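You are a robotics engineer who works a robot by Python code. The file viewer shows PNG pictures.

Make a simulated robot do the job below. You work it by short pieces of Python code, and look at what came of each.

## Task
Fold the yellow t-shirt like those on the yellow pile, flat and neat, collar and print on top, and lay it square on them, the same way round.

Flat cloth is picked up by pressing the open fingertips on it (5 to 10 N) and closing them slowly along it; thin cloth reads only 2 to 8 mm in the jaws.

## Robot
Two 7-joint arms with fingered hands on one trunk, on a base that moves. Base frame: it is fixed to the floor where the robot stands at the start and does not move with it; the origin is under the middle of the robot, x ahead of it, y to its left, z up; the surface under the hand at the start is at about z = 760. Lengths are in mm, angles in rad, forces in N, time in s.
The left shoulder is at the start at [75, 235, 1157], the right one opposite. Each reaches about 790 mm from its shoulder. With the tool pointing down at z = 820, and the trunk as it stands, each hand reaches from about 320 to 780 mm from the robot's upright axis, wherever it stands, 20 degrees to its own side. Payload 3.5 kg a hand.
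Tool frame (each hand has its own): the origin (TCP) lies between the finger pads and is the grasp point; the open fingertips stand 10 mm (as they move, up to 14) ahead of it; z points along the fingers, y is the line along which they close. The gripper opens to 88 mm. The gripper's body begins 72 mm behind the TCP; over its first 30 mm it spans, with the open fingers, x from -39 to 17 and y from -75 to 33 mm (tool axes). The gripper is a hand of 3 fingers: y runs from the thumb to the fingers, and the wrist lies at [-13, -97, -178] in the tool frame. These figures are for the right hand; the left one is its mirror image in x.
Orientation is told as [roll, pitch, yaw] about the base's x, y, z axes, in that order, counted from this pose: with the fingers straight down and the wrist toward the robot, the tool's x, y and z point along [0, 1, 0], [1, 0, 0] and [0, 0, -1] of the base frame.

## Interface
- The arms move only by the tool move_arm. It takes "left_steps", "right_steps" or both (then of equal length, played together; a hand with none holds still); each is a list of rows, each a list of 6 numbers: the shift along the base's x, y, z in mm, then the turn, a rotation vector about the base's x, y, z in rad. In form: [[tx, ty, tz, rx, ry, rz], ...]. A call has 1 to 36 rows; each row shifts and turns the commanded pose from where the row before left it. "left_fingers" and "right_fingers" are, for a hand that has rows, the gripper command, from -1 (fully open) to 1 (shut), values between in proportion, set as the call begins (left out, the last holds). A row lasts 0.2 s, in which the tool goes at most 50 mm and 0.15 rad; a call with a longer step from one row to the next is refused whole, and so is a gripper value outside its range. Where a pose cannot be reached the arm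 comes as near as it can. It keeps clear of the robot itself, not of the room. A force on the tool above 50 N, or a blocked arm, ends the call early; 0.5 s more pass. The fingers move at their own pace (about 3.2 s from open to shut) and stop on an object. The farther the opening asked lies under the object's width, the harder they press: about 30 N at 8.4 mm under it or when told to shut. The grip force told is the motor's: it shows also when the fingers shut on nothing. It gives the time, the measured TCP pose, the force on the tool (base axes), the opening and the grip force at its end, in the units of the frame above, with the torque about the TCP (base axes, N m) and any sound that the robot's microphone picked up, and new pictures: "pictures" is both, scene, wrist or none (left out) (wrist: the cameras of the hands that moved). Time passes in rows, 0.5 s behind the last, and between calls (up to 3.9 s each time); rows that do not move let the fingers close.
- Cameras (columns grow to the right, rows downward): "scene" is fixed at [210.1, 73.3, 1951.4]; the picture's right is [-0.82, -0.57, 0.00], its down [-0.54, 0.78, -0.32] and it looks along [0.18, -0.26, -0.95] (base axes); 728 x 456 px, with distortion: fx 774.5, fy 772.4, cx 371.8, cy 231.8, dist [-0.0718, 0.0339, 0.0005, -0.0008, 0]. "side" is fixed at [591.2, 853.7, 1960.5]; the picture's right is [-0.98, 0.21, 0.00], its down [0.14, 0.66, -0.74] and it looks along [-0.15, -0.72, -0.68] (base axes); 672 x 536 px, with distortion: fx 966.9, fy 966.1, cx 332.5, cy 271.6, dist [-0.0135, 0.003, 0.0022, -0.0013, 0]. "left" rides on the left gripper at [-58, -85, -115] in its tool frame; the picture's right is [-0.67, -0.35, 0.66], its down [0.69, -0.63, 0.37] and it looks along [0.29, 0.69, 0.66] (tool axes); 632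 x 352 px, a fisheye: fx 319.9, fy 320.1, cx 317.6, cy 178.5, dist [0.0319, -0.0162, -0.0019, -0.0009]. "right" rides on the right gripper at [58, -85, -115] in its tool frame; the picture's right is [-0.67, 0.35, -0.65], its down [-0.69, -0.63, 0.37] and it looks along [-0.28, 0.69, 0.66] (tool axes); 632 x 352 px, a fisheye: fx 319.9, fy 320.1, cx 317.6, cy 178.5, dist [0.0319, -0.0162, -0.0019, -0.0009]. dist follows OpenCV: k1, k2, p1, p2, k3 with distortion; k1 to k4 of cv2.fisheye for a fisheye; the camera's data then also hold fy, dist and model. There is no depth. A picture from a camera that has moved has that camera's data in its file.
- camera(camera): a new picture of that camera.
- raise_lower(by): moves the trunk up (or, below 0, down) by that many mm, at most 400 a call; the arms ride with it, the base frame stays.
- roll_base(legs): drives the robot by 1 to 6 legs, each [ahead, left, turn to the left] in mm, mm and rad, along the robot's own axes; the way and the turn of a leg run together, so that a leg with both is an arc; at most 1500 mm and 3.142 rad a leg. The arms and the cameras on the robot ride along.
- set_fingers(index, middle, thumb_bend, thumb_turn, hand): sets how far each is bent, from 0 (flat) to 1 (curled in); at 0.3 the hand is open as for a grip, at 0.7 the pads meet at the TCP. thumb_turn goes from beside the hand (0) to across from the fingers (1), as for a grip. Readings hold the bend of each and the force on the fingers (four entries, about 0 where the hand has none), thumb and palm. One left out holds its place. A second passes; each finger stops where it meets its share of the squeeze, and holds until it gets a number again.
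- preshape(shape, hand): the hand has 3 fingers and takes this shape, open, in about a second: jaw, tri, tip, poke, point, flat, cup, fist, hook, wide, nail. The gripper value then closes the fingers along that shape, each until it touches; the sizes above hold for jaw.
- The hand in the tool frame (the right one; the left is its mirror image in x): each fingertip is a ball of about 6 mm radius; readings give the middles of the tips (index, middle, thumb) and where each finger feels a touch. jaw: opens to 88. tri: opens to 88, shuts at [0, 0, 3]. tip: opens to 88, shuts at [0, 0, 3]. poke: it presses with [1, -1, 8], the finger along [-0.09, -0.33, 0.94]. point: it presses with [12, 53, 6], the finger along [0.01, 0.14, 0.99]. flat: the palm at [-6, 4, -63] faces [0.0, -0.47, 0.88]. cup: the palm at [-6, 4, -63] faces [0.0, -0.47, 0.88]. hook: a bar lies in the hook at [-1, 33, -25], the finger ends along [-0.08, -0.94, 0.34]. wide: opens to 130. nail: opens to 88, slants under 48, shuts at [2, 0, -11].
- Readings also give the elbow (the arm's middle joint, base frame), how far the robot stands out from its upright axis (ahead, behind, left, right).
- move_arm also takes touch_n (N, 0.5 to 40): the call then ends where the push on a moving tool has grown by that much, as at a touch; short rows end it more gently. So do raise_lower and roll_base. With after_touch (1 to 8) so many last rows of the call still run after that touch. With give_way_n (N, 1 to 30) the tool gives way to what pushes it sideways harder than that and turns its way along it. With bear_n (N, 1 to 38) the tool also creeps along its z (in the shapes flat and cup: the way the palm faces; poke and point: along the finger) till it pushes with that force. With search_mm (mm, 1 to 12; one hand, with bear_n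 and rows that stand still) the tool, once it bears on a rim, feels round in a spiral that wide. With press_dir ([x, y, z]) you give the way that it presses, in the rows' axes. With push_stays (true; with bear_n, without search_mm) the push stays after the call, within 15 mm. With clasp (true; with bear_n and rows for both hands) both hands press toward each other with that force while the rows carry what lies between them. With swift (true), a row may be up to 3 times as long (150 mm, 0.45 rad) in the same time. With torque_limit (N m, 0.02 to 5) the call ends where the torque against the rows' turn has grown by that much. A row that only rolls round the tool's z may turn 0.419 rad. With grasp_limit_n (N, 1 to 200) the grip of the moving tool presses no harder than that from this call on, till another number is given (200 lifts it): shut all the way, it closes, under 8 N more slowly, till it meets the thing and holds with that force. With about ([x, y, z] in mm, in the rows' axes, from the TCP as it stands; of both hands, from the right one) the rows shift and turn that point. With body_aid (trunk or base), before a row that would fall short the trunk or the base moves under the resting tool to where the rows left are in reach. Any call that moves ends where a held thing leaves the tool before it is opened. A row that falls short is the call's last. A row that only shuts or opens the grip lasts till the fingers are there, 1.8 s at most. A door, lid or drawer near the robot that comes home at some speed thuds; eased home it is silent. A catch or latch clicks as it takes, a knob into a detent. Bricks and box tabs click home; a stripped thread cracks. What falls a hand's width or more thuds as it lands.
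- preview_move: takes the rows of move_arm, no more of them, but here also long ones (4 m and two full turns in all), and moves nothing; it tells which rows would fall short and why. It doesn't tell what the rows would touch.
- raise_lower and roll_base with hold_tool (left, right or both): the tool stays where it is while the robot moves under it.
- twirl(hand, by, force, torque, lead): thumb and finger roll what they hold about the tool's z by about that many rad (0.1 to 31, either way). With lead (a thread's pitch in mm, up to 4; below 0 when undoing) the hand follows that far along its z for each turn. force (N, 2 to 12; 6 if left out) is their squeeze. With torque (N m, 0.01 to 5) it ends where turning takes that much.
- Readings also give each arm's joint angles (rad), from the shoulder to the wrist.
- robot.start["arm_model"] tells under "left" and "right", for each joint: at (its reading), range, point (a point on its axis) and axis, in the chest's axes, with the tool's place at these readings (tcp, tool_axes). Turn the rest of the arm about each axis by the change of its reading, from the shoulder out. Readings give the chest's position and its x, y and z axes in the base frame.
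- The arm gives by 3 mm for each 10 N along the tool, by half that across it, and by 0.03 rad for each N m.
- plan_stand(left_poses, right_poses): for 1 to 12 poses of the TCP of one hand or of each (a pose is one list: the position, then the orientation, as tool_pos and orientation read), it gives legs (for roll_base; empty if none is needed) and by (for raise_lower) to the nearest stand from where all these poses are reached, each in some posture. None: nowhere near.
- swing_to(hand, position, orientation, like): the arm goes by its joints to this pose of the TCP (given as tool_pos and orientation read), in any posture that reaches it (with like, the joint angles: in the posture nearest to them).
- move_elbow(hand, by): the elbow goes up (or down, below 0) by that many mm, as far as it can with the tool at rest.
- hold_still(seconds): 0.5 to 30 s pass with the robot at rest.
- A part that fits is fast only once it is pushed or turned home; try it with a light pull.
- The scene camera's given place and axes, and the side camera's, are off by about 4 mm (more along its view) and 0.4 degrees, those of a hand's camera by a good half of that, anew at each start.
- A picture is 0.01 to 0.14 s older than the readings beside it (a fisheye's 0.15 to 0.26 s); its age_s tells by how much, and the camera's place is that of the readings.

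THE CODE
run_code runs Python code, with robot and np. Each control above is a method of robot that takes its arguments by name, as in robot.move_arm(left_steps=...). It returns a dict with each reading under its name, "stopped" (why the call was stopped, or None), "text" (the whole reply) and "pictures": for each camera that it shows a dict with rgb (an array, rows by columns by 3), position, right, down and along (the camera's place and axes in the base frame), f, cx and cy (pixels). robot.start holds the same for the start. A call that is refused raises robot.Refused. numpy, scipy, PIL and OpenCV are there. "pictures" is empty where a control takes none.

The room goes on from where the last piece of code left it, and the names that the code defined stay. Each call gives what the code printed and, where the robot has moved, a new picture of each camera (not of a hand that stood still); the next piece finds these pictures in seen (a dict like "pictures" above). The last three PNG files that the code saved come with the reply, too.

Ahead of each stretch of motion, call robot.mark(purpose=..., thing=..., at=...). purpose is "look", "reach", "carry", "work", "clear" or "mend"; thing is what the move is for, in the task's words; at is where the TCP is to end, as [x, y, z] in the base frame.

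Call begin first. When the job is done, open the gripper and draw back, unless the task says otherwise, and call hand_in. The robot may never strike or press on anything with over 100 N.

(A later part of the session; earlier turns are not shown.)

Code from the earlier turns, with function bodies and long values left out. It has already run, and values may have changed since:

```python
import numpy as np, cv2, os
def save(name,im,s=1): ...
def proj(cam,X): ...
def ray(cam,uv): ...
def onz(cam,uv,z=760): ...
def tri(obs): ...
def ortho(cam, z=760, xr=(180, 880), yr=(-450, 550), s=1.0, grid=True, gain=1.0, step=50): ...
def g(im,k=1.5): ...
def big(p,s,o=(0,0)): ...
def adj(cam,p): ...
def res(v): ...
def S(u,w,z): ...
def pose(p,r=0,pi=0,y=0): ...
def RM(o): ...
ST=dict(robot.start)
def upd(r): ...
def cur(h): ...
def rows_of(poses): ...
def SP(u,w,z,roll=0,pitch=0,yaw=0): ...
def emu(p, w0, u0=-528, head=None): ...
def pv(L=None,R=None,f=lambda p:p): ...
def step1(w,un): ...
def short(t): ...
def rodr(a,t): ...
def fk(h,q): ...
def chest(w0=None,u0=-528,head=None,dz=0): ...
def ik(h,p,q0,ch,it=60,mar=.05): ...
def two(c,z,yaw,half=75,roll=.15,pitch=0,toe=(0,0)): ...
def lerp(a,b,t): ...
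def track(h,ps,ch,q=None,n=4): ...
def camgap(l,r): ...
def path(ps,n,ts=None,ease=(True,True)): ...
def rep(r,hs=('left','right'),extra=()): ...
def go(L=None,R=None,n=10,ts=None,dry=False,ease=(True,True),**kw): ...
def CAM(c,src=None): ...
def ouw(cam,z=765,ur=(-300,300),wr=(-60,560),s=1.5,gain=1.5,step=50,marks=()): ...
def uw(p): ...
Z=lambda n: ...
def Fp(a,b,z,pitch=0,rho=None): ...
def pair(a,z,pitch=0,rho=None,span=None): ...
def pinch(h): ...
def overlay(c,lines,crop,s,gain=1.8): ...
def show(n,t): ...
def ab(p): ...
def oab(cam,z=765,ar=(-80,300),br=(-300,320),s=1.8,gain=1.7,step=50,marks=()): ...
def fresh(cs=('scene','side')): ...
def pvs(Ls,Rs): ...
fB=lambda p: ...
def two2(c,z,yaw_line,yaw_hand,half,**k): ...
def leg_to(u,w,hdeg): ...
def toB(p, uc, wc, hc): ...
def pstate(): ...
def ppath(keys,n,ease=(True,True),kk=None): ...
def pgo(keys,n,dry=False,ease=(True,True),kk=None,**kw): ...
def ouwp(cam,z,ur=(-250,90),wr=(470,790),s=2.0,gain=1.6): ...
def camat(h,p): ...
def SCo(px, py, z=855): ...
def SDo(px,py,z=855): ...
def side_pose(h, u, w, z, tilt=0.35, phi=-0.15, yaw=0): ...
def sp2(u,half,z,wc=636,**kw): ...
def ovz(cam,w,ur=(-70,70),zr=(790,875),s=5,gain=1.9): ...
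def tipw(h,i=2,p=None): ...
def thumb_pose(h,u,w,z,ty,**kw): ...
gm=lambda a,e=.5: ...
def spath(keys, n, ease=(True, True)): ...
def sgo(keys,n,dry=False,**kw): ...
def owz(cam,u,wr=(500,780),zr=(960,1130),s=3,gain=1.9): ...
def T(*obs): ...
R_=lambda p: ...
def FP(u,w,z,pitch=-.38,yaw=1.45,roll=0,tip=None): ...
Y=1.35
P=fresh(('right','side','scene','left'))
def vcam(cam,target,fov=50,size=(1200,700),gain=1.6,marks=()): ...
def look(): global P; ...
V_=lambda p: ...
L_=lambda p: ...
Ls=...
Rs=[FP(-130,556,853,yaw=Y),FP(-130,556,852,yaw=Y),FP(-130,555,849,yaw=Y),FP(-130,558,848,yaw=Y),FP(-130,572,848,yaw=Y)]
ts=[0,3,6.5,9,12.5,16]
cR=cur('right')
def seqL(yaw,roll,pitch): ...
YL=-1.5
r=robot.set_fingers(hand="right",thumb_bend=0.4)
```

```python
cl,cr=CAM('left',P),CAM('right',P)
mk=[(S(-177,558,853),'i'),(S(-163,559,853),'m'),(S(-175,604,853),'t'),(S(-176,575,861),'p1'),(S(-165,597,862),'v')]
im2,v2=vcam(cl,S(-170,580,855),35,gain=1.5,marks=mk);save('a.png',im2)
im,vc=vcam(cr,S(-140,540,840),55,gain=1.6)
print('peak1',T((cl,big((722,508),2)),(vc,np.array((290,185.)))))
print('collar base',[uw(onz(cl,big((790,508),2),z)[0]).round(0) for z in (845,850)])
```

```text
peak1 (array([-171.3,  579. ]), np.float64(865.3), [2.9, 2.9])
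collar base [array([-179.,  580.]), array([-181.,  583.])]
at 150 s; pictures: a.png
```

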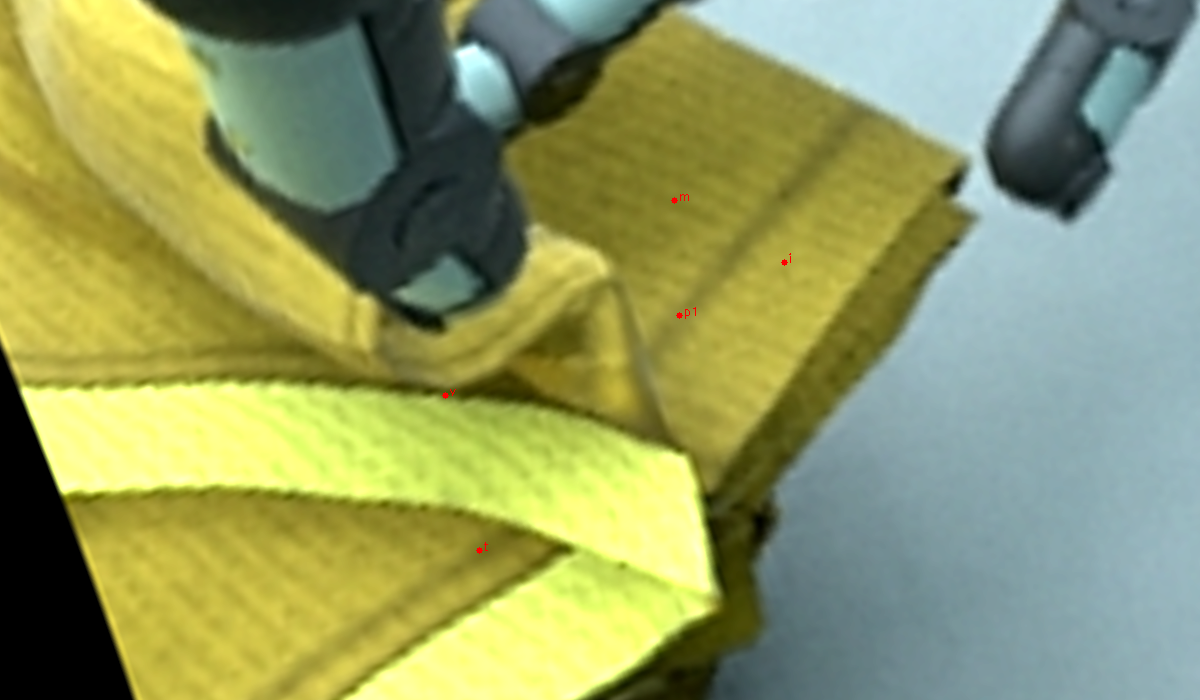

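```python
pg=SP(-171.5,579,857.5,0,0,YL)
r=go([pg],None,n=7,left_fingers=0.27)
r=robot.move_arm(left_steps=Z(2),left_fingers=1.0,grasp_limit_n=15);rep(r,extra=('fingertips','finger forces'))
look()
im2,v2=vcam(CAM('left',P),S(-170,580,855),50,gain=1.5);save('c.png',im2)
```

```text
t 152.4 stopped None
left uw [-171.5  578.6] ('tool_pos', [384.9, 177.8, 856.9]) ('orientation', [-0.002, -0.002, -1.669]) ('wrist_force', [-0.5, -0.6, -0.3]) ('width', 33.2) ('grasp_force', 0.1) ('fingertips', [[-4.7, 21.4, 2.7], [9.7, 21.5, 2.6], [0.8, -23.9, 1.8]])
right uw [-145.1  500.9] ('tool_pos', [398.3, 96.8, 799.6]) ('orientation', [-0.005, -0.382, 1.182]) ('wrist_force', [3.0, -1.4, 2.2]) ('width', 85.7) ('grasp_force', 0.0) ('fingertips', [[9.7, 82.0, -20.6], [-9.2, 89.4, -15.1], [77.1, 16.5, -59.4]])
left joints allow a turn about the tool's z of: [4.189, -1.745]
t 154.9 stopped None
left uw [-171.5  578.7] ('tool_pos', [384.9, 177.9, 857.0]) ('orientation', [-0.002, -0.002, -1.669]) ('wrist_force', [-0.1, -0.6, -0.2]) ('width', 0.0) ('grasp_force', 15.2) ('fingertips', [[-5.7, 0.6, 2.7], [5.8, 1.7, 4.8], [-1.0, -10.8, 3.8]]) ('finger forces', [0.0, 0.1, 0.0, 0.1, 0.0, 0.0])
right uw [-145.2  500.9] ('tool_pos', [398.2, 96.8, 799.7]) ('orientation', [-0.005, -0.382, 1.182]) ('wrist_force', [3.1, -1.4, 2.2]) ('width', 113.7) ('grasp_force', 0.1) ('fingertips', [[9.7, 82.0, -20.6], [-9.2, 89.4, -15.1], [88.3, -10.2, -71.5]]) ('finger forces', [0.0, 0.1, 0.0, 0.1, 0.0, 0.0])
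left joints allow a turn about the tool's z of: [4.189, -1.745]
[-139.5  569.8] 849.3 | [-177.2  577.8] 854.3
[-119.   574.2] 847.1 | [-165.6  577.4] 852.2
[-239.6  485.6] 861.8 | [-173.2  589.4] 853.2
at 155 s; pictures: scene, right, left, side, a.png, b.png, c.png
```

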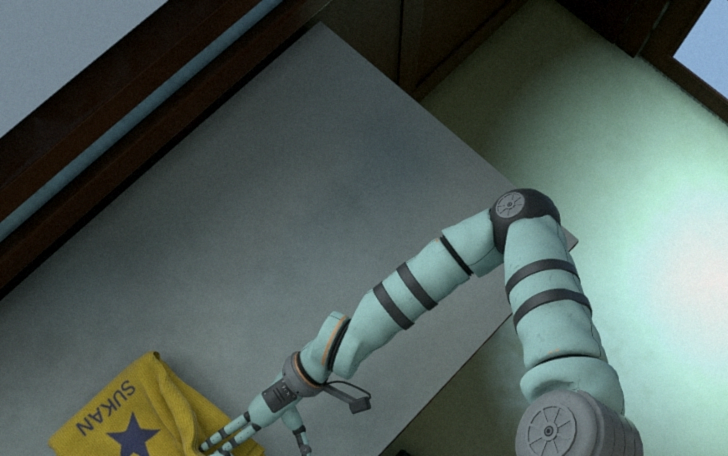

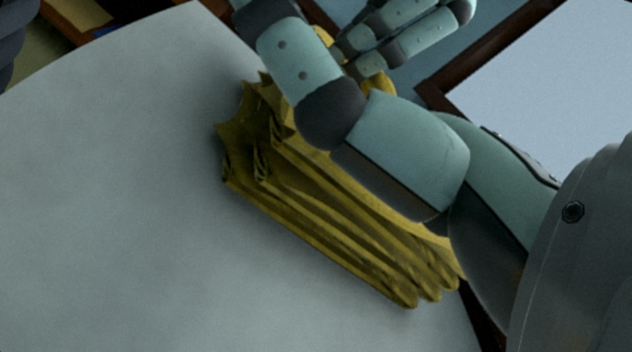

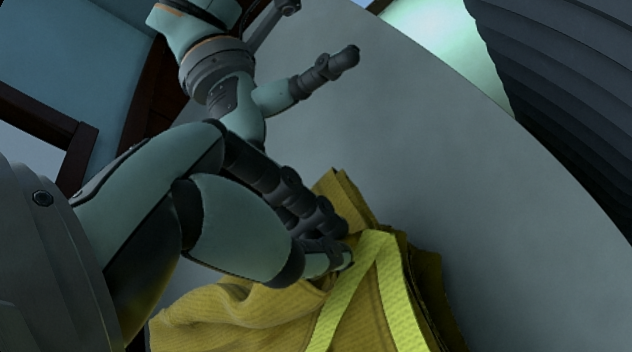

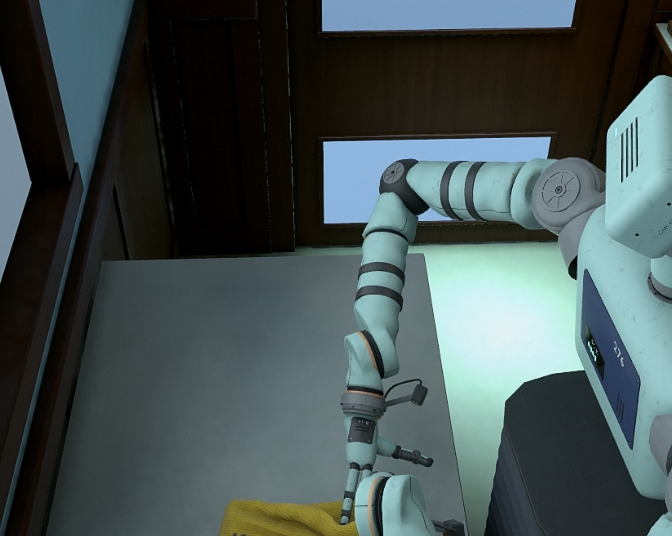

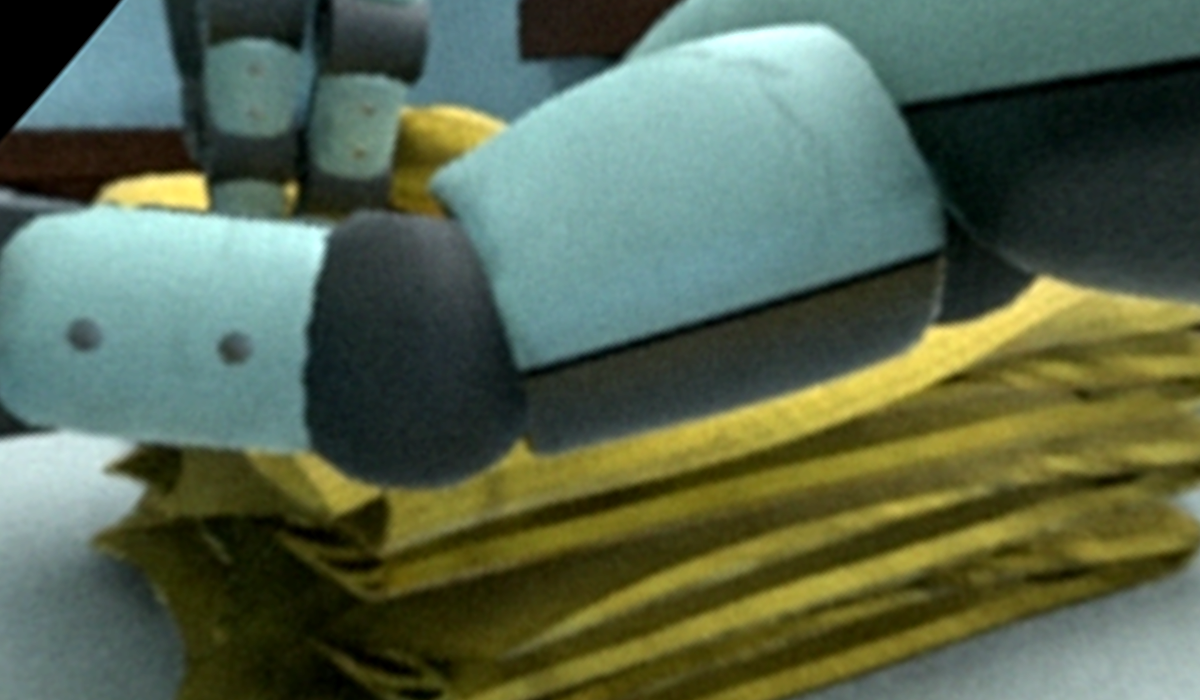

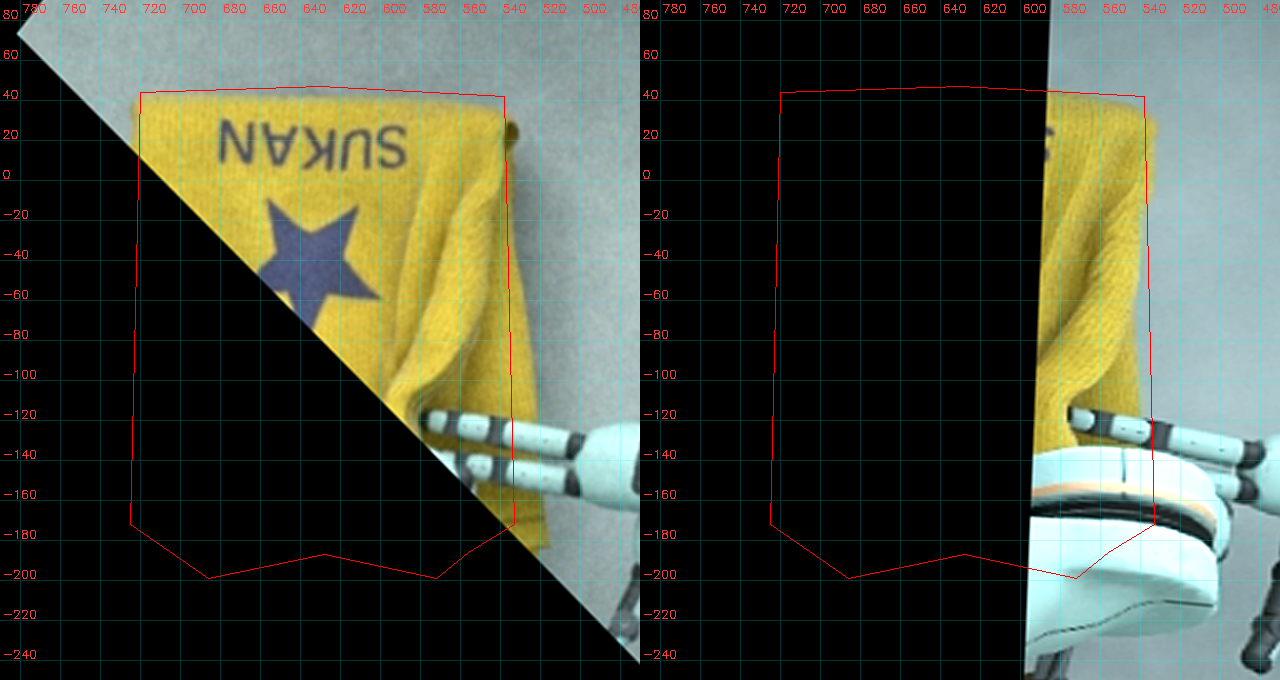

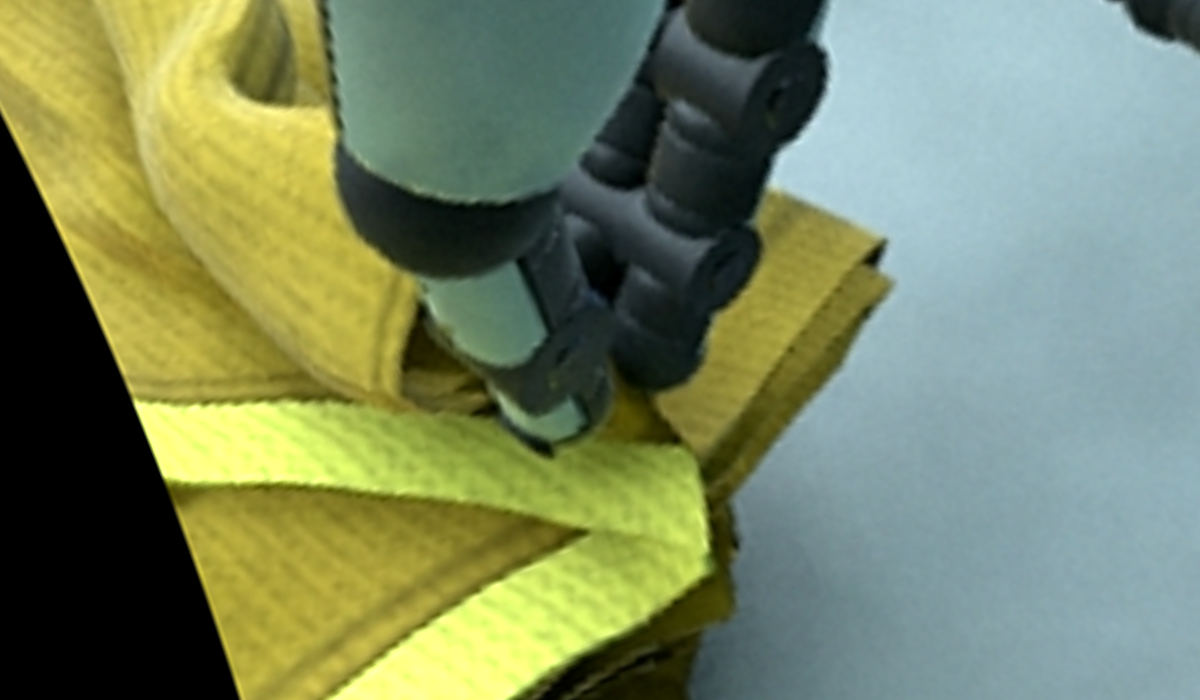

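```python
r=go([SP(-170,575,882,0,0,YL)],None,n=5)
P=fresh(('right','side','scene','left'))
im2,v2=vcam(CAM('left',P),S(-170,580,862),55,gain=1.5);save('c.png',im2)
im,vc=vcam(CAM('right',P),S(-140,540,850),55,gain=1.6);save('a.png',im)
```

```text
t 156.4 stopped None
left uw [-170.   575.3] ('tool_pos', [385.8, 174.3, 881.4]) ('orientation', [0.002, 0.003, -1.662]) ('wrist_force', [0.9, -0.5, -2.4]) ('width', 0.0) ('grasp_force', 15.1) ('fingertips', [[-5.7, 0.6, 2.7], [5.8, 1.7, 4.8], [-1.0, -10.8, 3.8]])
right uw [-145.2  500.9] ('tool_pos', [398.2, 96.8, 799.7]) ('orientation', [-0.005, -0.382, 1.182]) ('wrist_force', [3.1, -1.5, 2.4]) ('width', 114.9) ('grasp_force', 0.0) ('fingertips', [[9.7, 82.0, -20.6], [-8.7, 88.8, -17.3], [87.7, -9.3, -70.8]])
left joints allow a turn about the tool's z of: [4.363, -1.571]
at 156 s; pictures: scene, left, side, c.png, a.png
```

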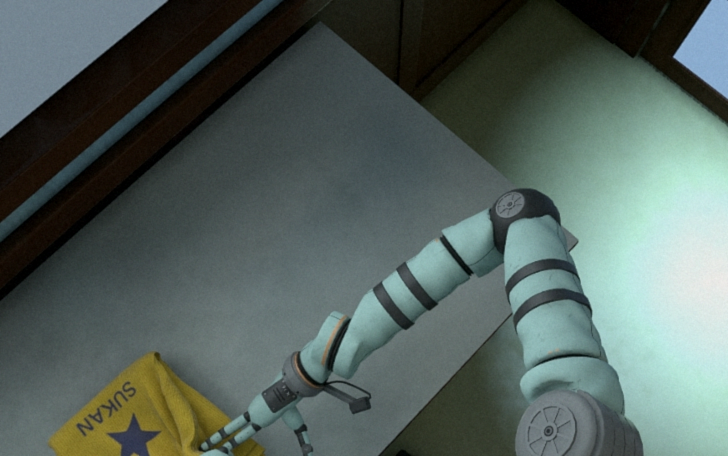

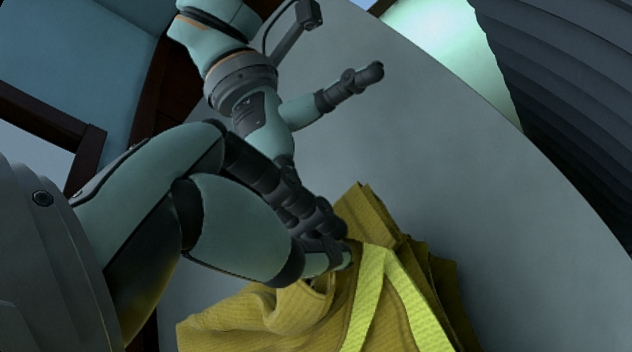

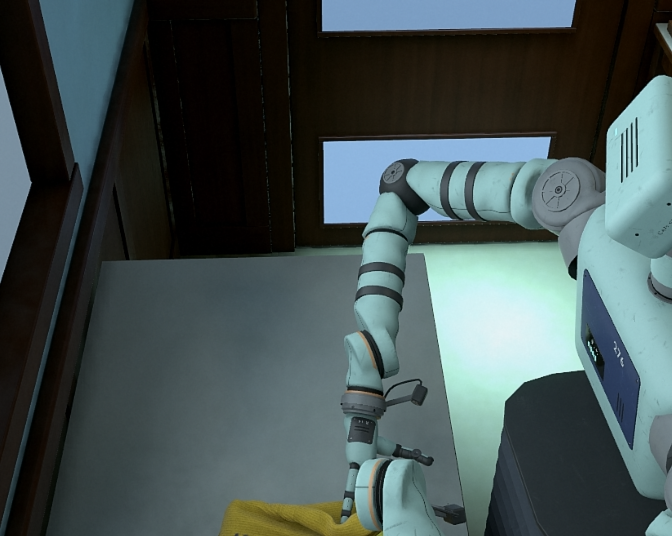

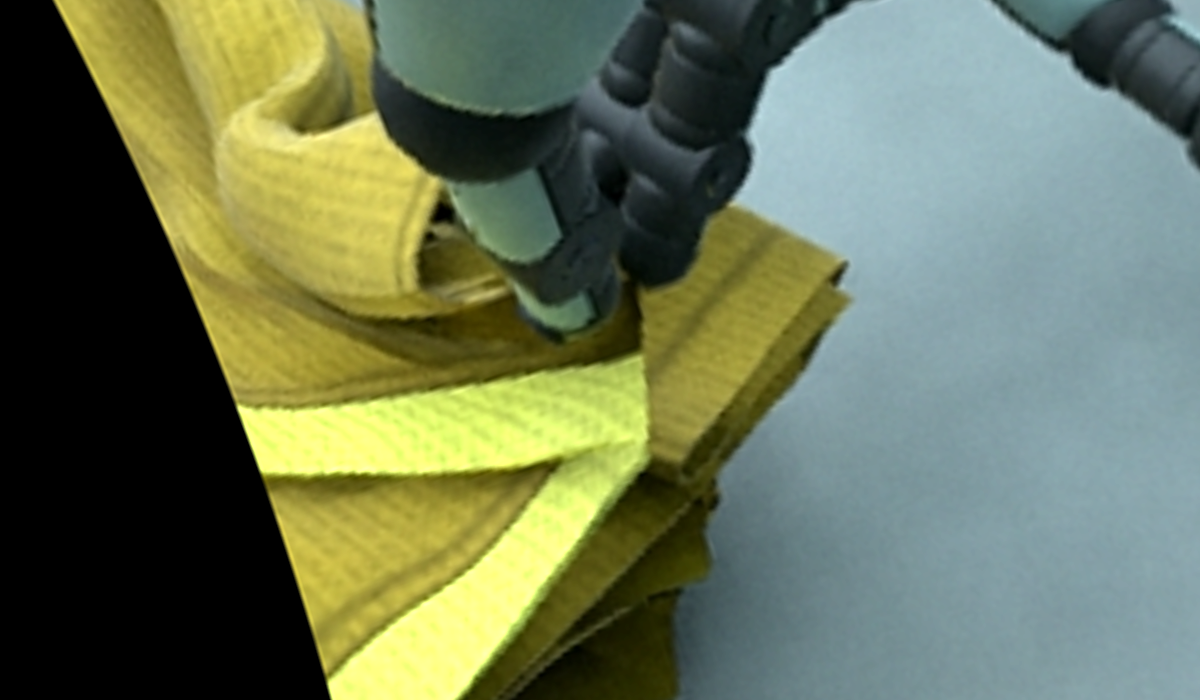

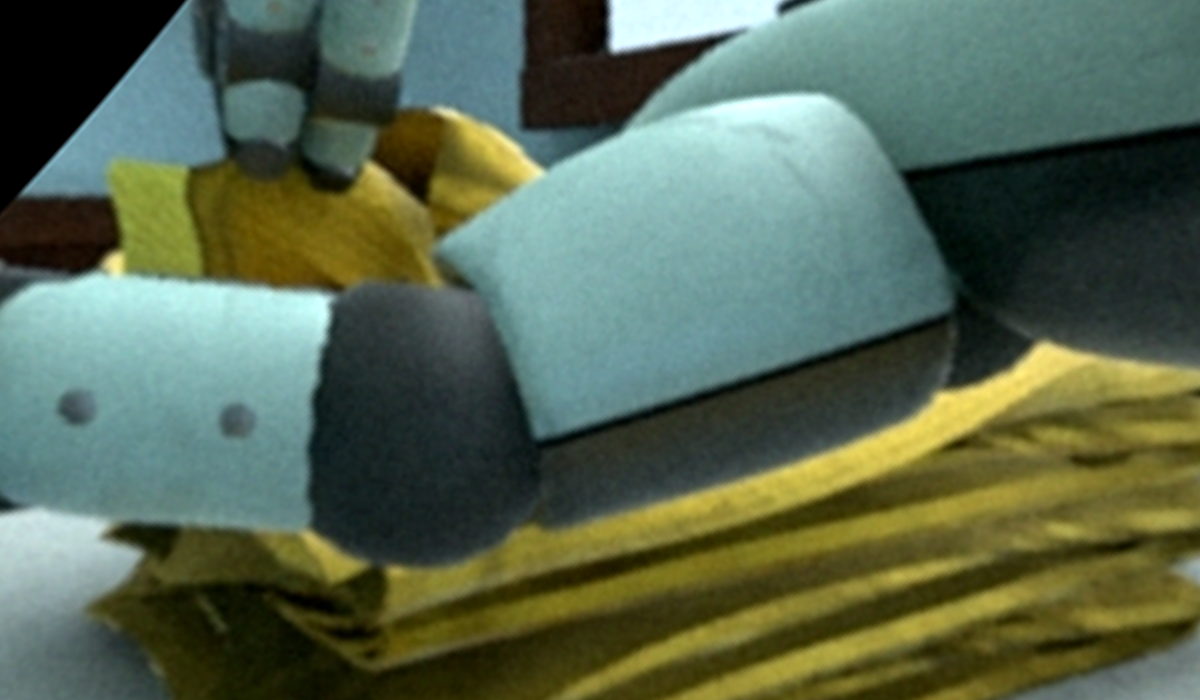

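```python
r=go([SP(-162,570,922,0,0,YL)],None,n=7)
def look2(t=(-150,575,875)):
    global P
    P=fresh(('right','side','scene','left'))
    im2,v2=vcam(CAM('left',P),S(*t),70,gain=1.5);save('c.png',im2)
    im,vc=vcam(CAM('right',P),S(-130,560,865),55,gain=1.6);save('a.png',im)
    save('b.png',np.hstack([ouwp(CAM('scene',P),860),ouwp(CAM('side',P),860)]))
look2()
```

```text
t 158.3 stopped None
left uw [-161.9  570. ] ('tool_pos', [393.0, 167.7, 922.1]) ('orientation', [0.002, 0.003, -1.662]) ('wrist_force', [0.3, -0.8, -0.8]) ('width', 0.0) ('grasp_force', 14.4) ('fingertips', [[-5.7, 0.6, 2.7], [5.8, 1.7, 4.8], [-1.0, -10.8, 3.8]])
right uw [-145.2  500.9] ('tool_pos', [398.2, 96.8, 799.6]) ('orientation', [-0.005, -0.382, 1.182]) ('wrist_force', [3.2, -1.3, 2.1]) ('width', 115.3) ('grasp_force', 0.1) ('fingertips', [[9.7, 82.0, -20.6], [-8.7, 88.8, -17.3], [88.1, -10.3, -72.5]])
left joints allow a turn about the tool's z of: [1.745, -1.745]
at 158 s; pictures: scene, left, side, c.png, a.png, b.png
```

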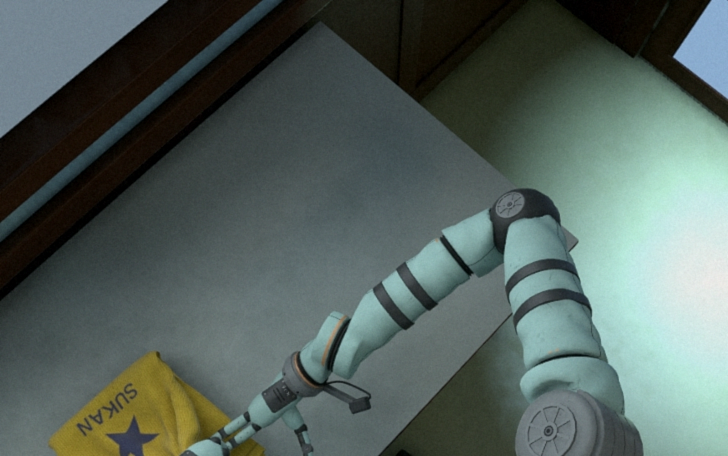

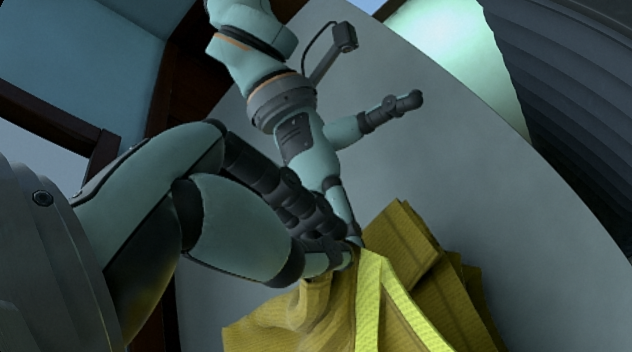

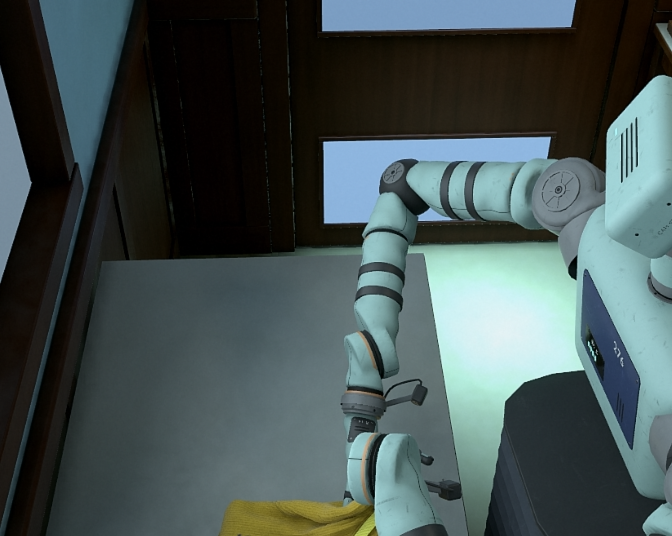

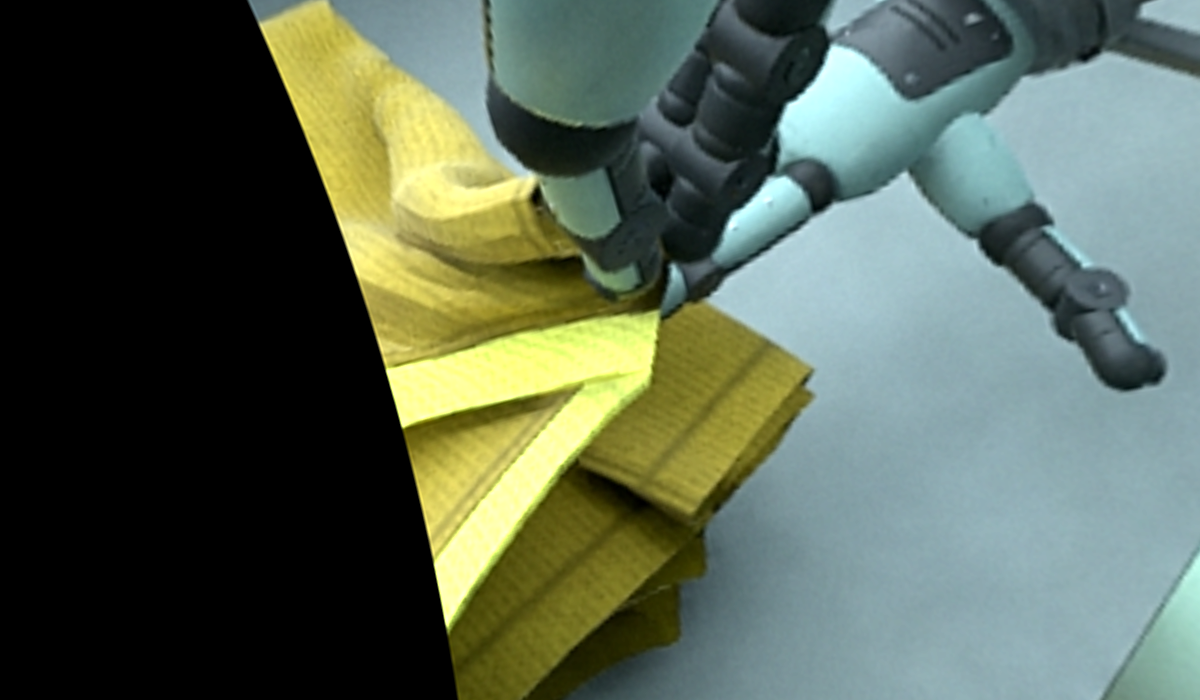

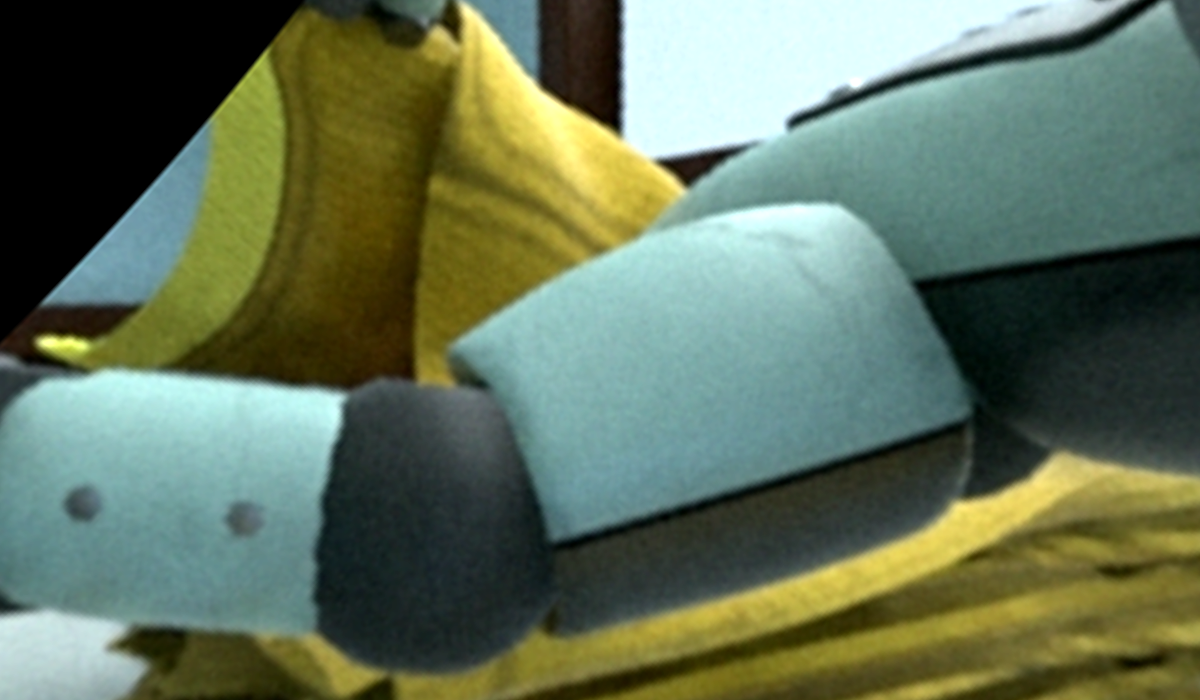

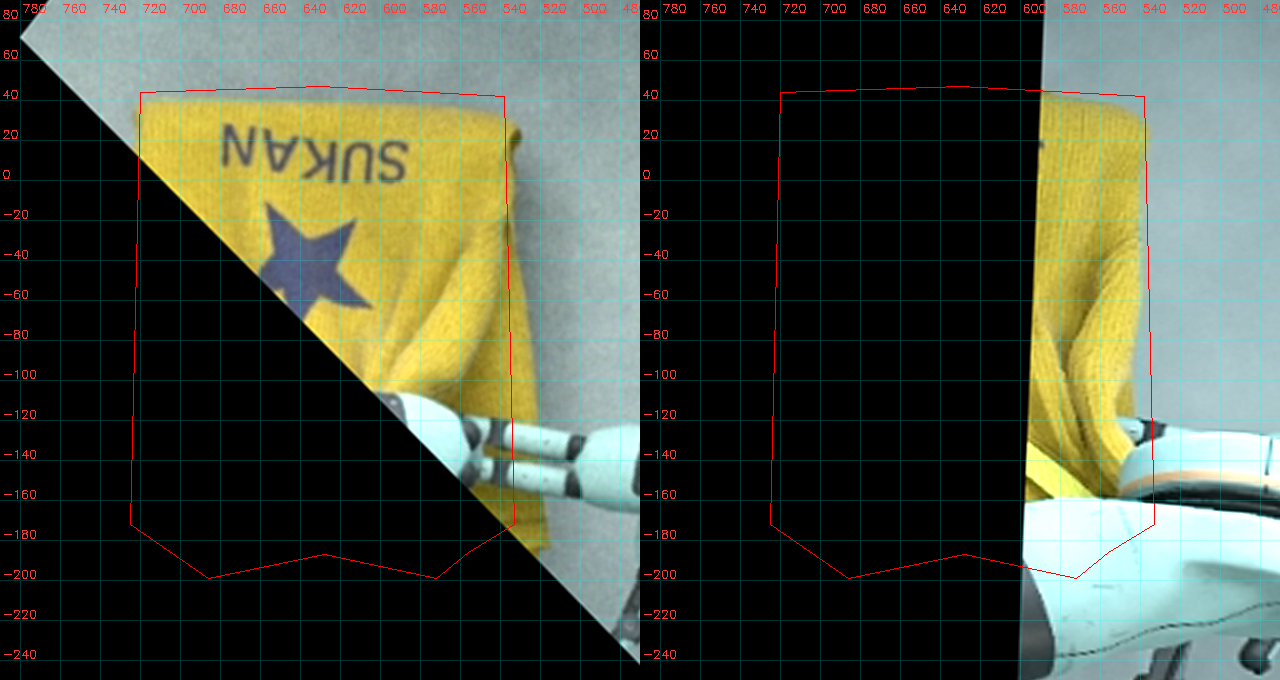

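```python
tipF=np.mean(ST['right_fingertips'][:2],0);print(tipF)
for y2,ro,pi in ((-2.75,0,0),(-2.75,0,.25),(-2.5,0,0),(-2.5,0,.25),(-2.9,0,.3)):
    Ls=[SP(-162,570,922,ro/2,pi/2,(YL+y2)/2),SP(-162,568,922,ro,pi,y2),SP(-168,555,890,ro,pi,y2),SP(-172,558,860,ro,pi,y2)]
    Rs=[FP(-128,595,847,yaw=Y),FP(-128,620,847,yaw=Y),FP(-128,610,847,yaw=Y),FP(-128,500,850,yaw=Y)]
    print(y2,ro,pi,pvs(Ls,Rs))
```

```text
[  0.5   85.4  -18.95]
-2.75 0 0 every row is in reach
-2.75 0 0.25 every row is in reach
-2.5 0 0 every row is in reach
-2.5 0 0.25 every row is in reach
-2.9 0 0.3 every row is in reach
at 158 s; pictures: scene, side
```

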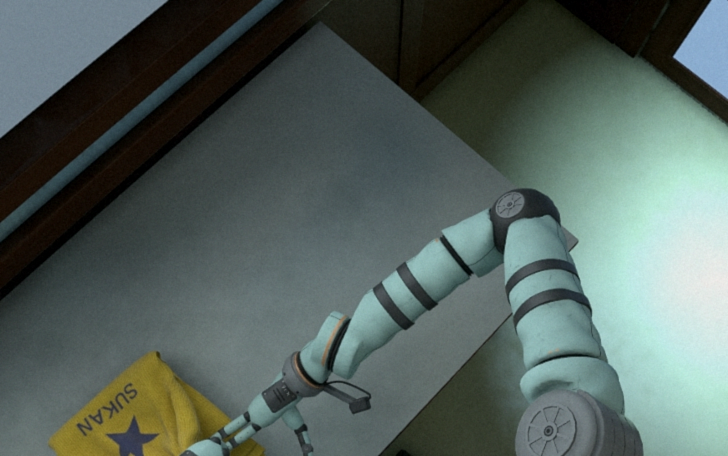

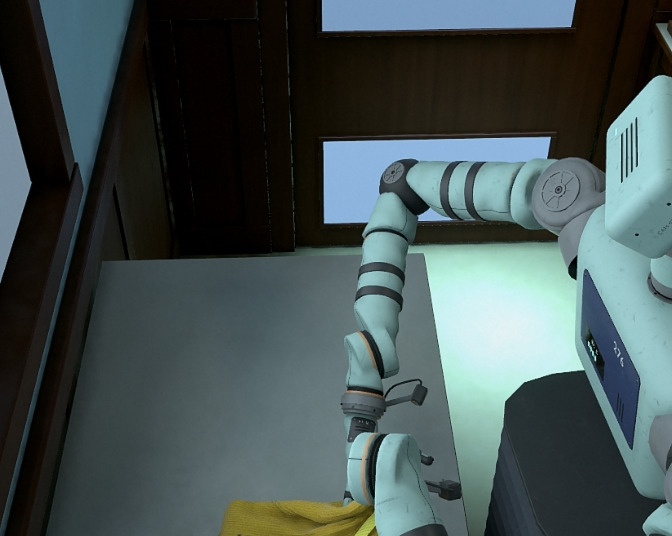

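```python
Y2=-2.75;PI2=.3
robot.mark(purpose="mend",thing="right sleeve flap of the yellow t-shirt",at=[float(x) for x in FP(-128,618,847,yaw=Y)[:3]])
Ls=[SP(-162,569,922,0,PI2/2,(YL+Y2)/2),SP(-162,567,922,0,PI2,Y2)]
Rs=[FP(-129,592,847,yaw=Y),FP(-128,618,847,yaw=Y)]
r=go(Ls,Rs,n=14,ts=[0,1,2],right_fingers=-1.0)
look2()
```

```text
t 161.6 stopped None
left uw [-161.9  566.6] ('tool_pos', [392.4, 164.4, 922.1]) ('orientation', [-0.007, 0.298, -2.913]) ('wrist_force', [1.5, 0.9, -3.1]) ('width', 0.0) ('grasp_force', 14.8) ('fingertips', [[-5.7, 0.6, 2.7], [6.1, -0.7, 3.8], [-3.4, -11.4, 4.4]])
right uw [-142.9  547.6] ('tool_pos', [408.1, 142.5, 797.8]) ('orientation', [-0.004, -0.384, 1.189]) ('wrist_force', [2.6, -2.5, 2.2]) ('width', 80.6) ('grasp_force', 0.0) ('fingertips', [[9.7, 82.0, -20.6], [-9.4, 90.3, -17.8], [34.1, 47.6, -39.4]])
left joints allow a turn about the tool's z of: [3.316, -3.316]
right joints allow a turn about the tool's z of: [1.571, -0.175]
at 162 s; pictures: scene, right, left, side, c.png, a.png, b.png
```

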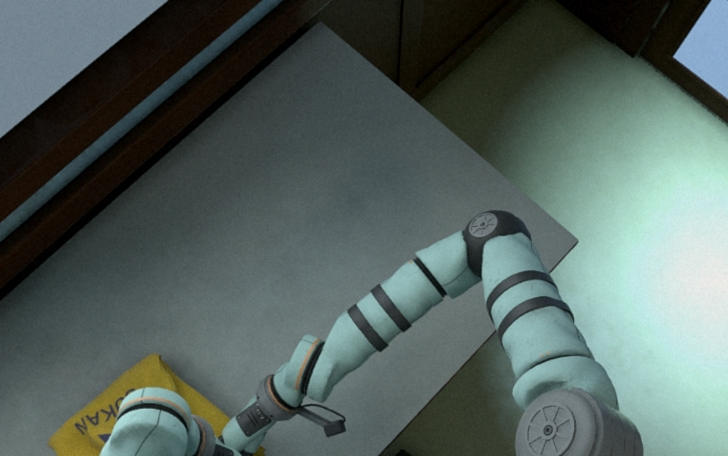

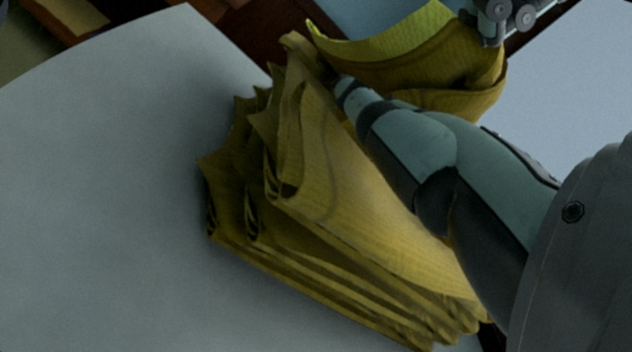

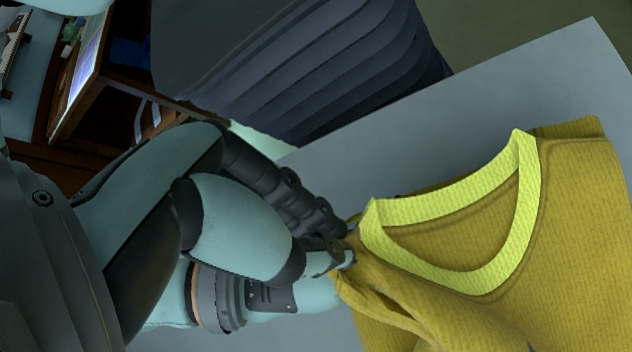

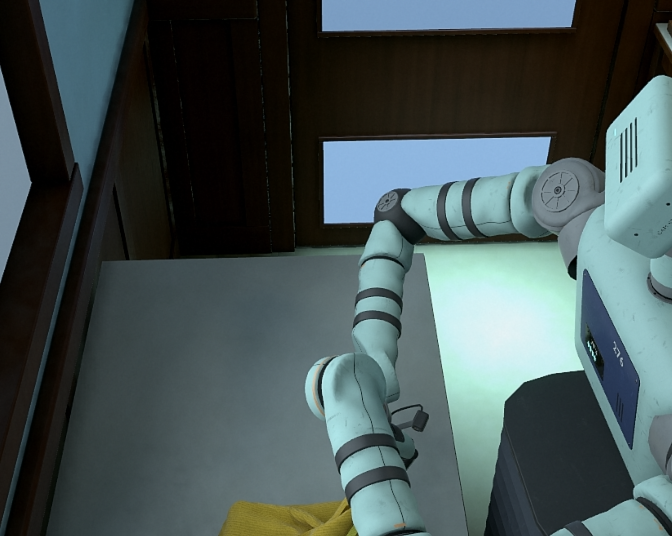

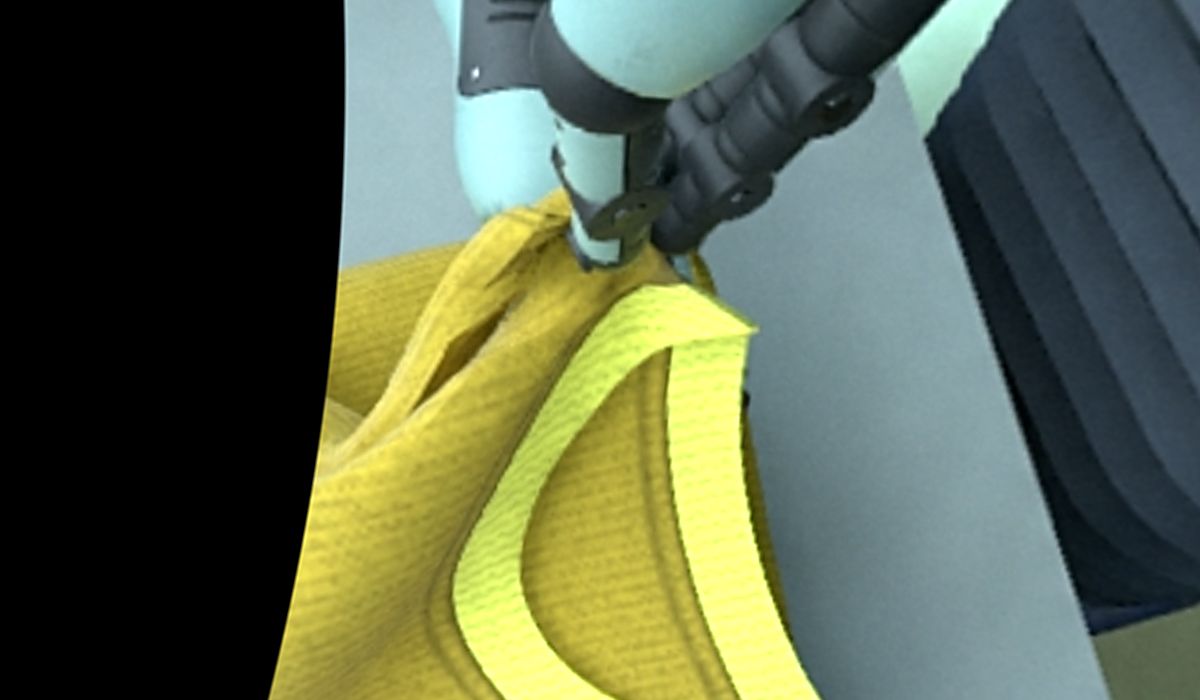

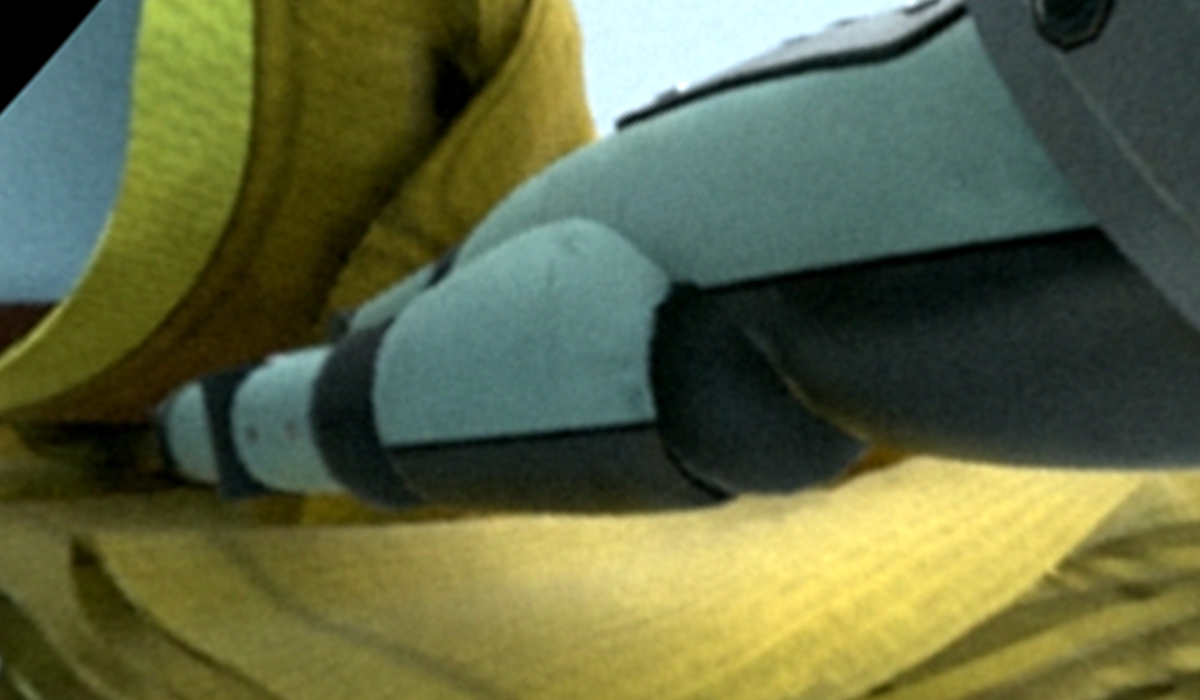

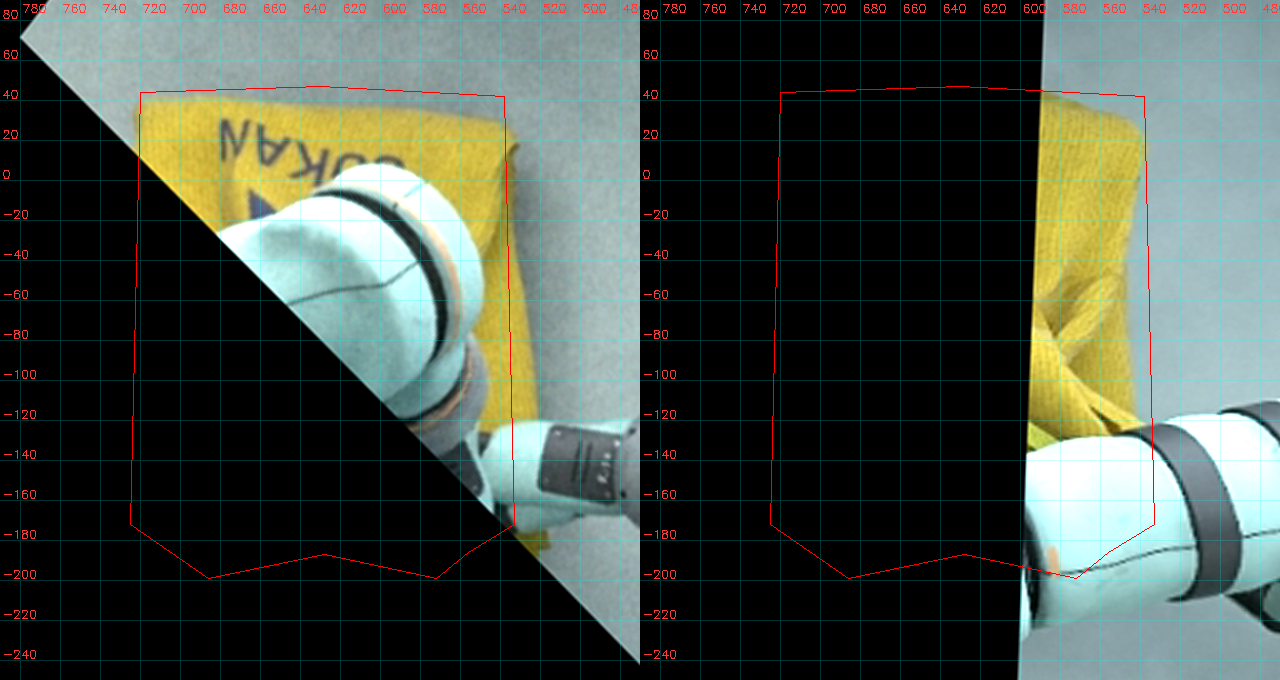

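```python
save('a.png',g(P['right']['rgb'][0:200,250:560],1.9),4.2)
save('b.png',g(P['left']['rgb'][100:352,300:632],1.4),4)
save('c.png',g(P['side']['rgb'][470:536,200:380],1.4),7)
```

```text
at 162 s; pictures: a.png, b.png, c.png
```

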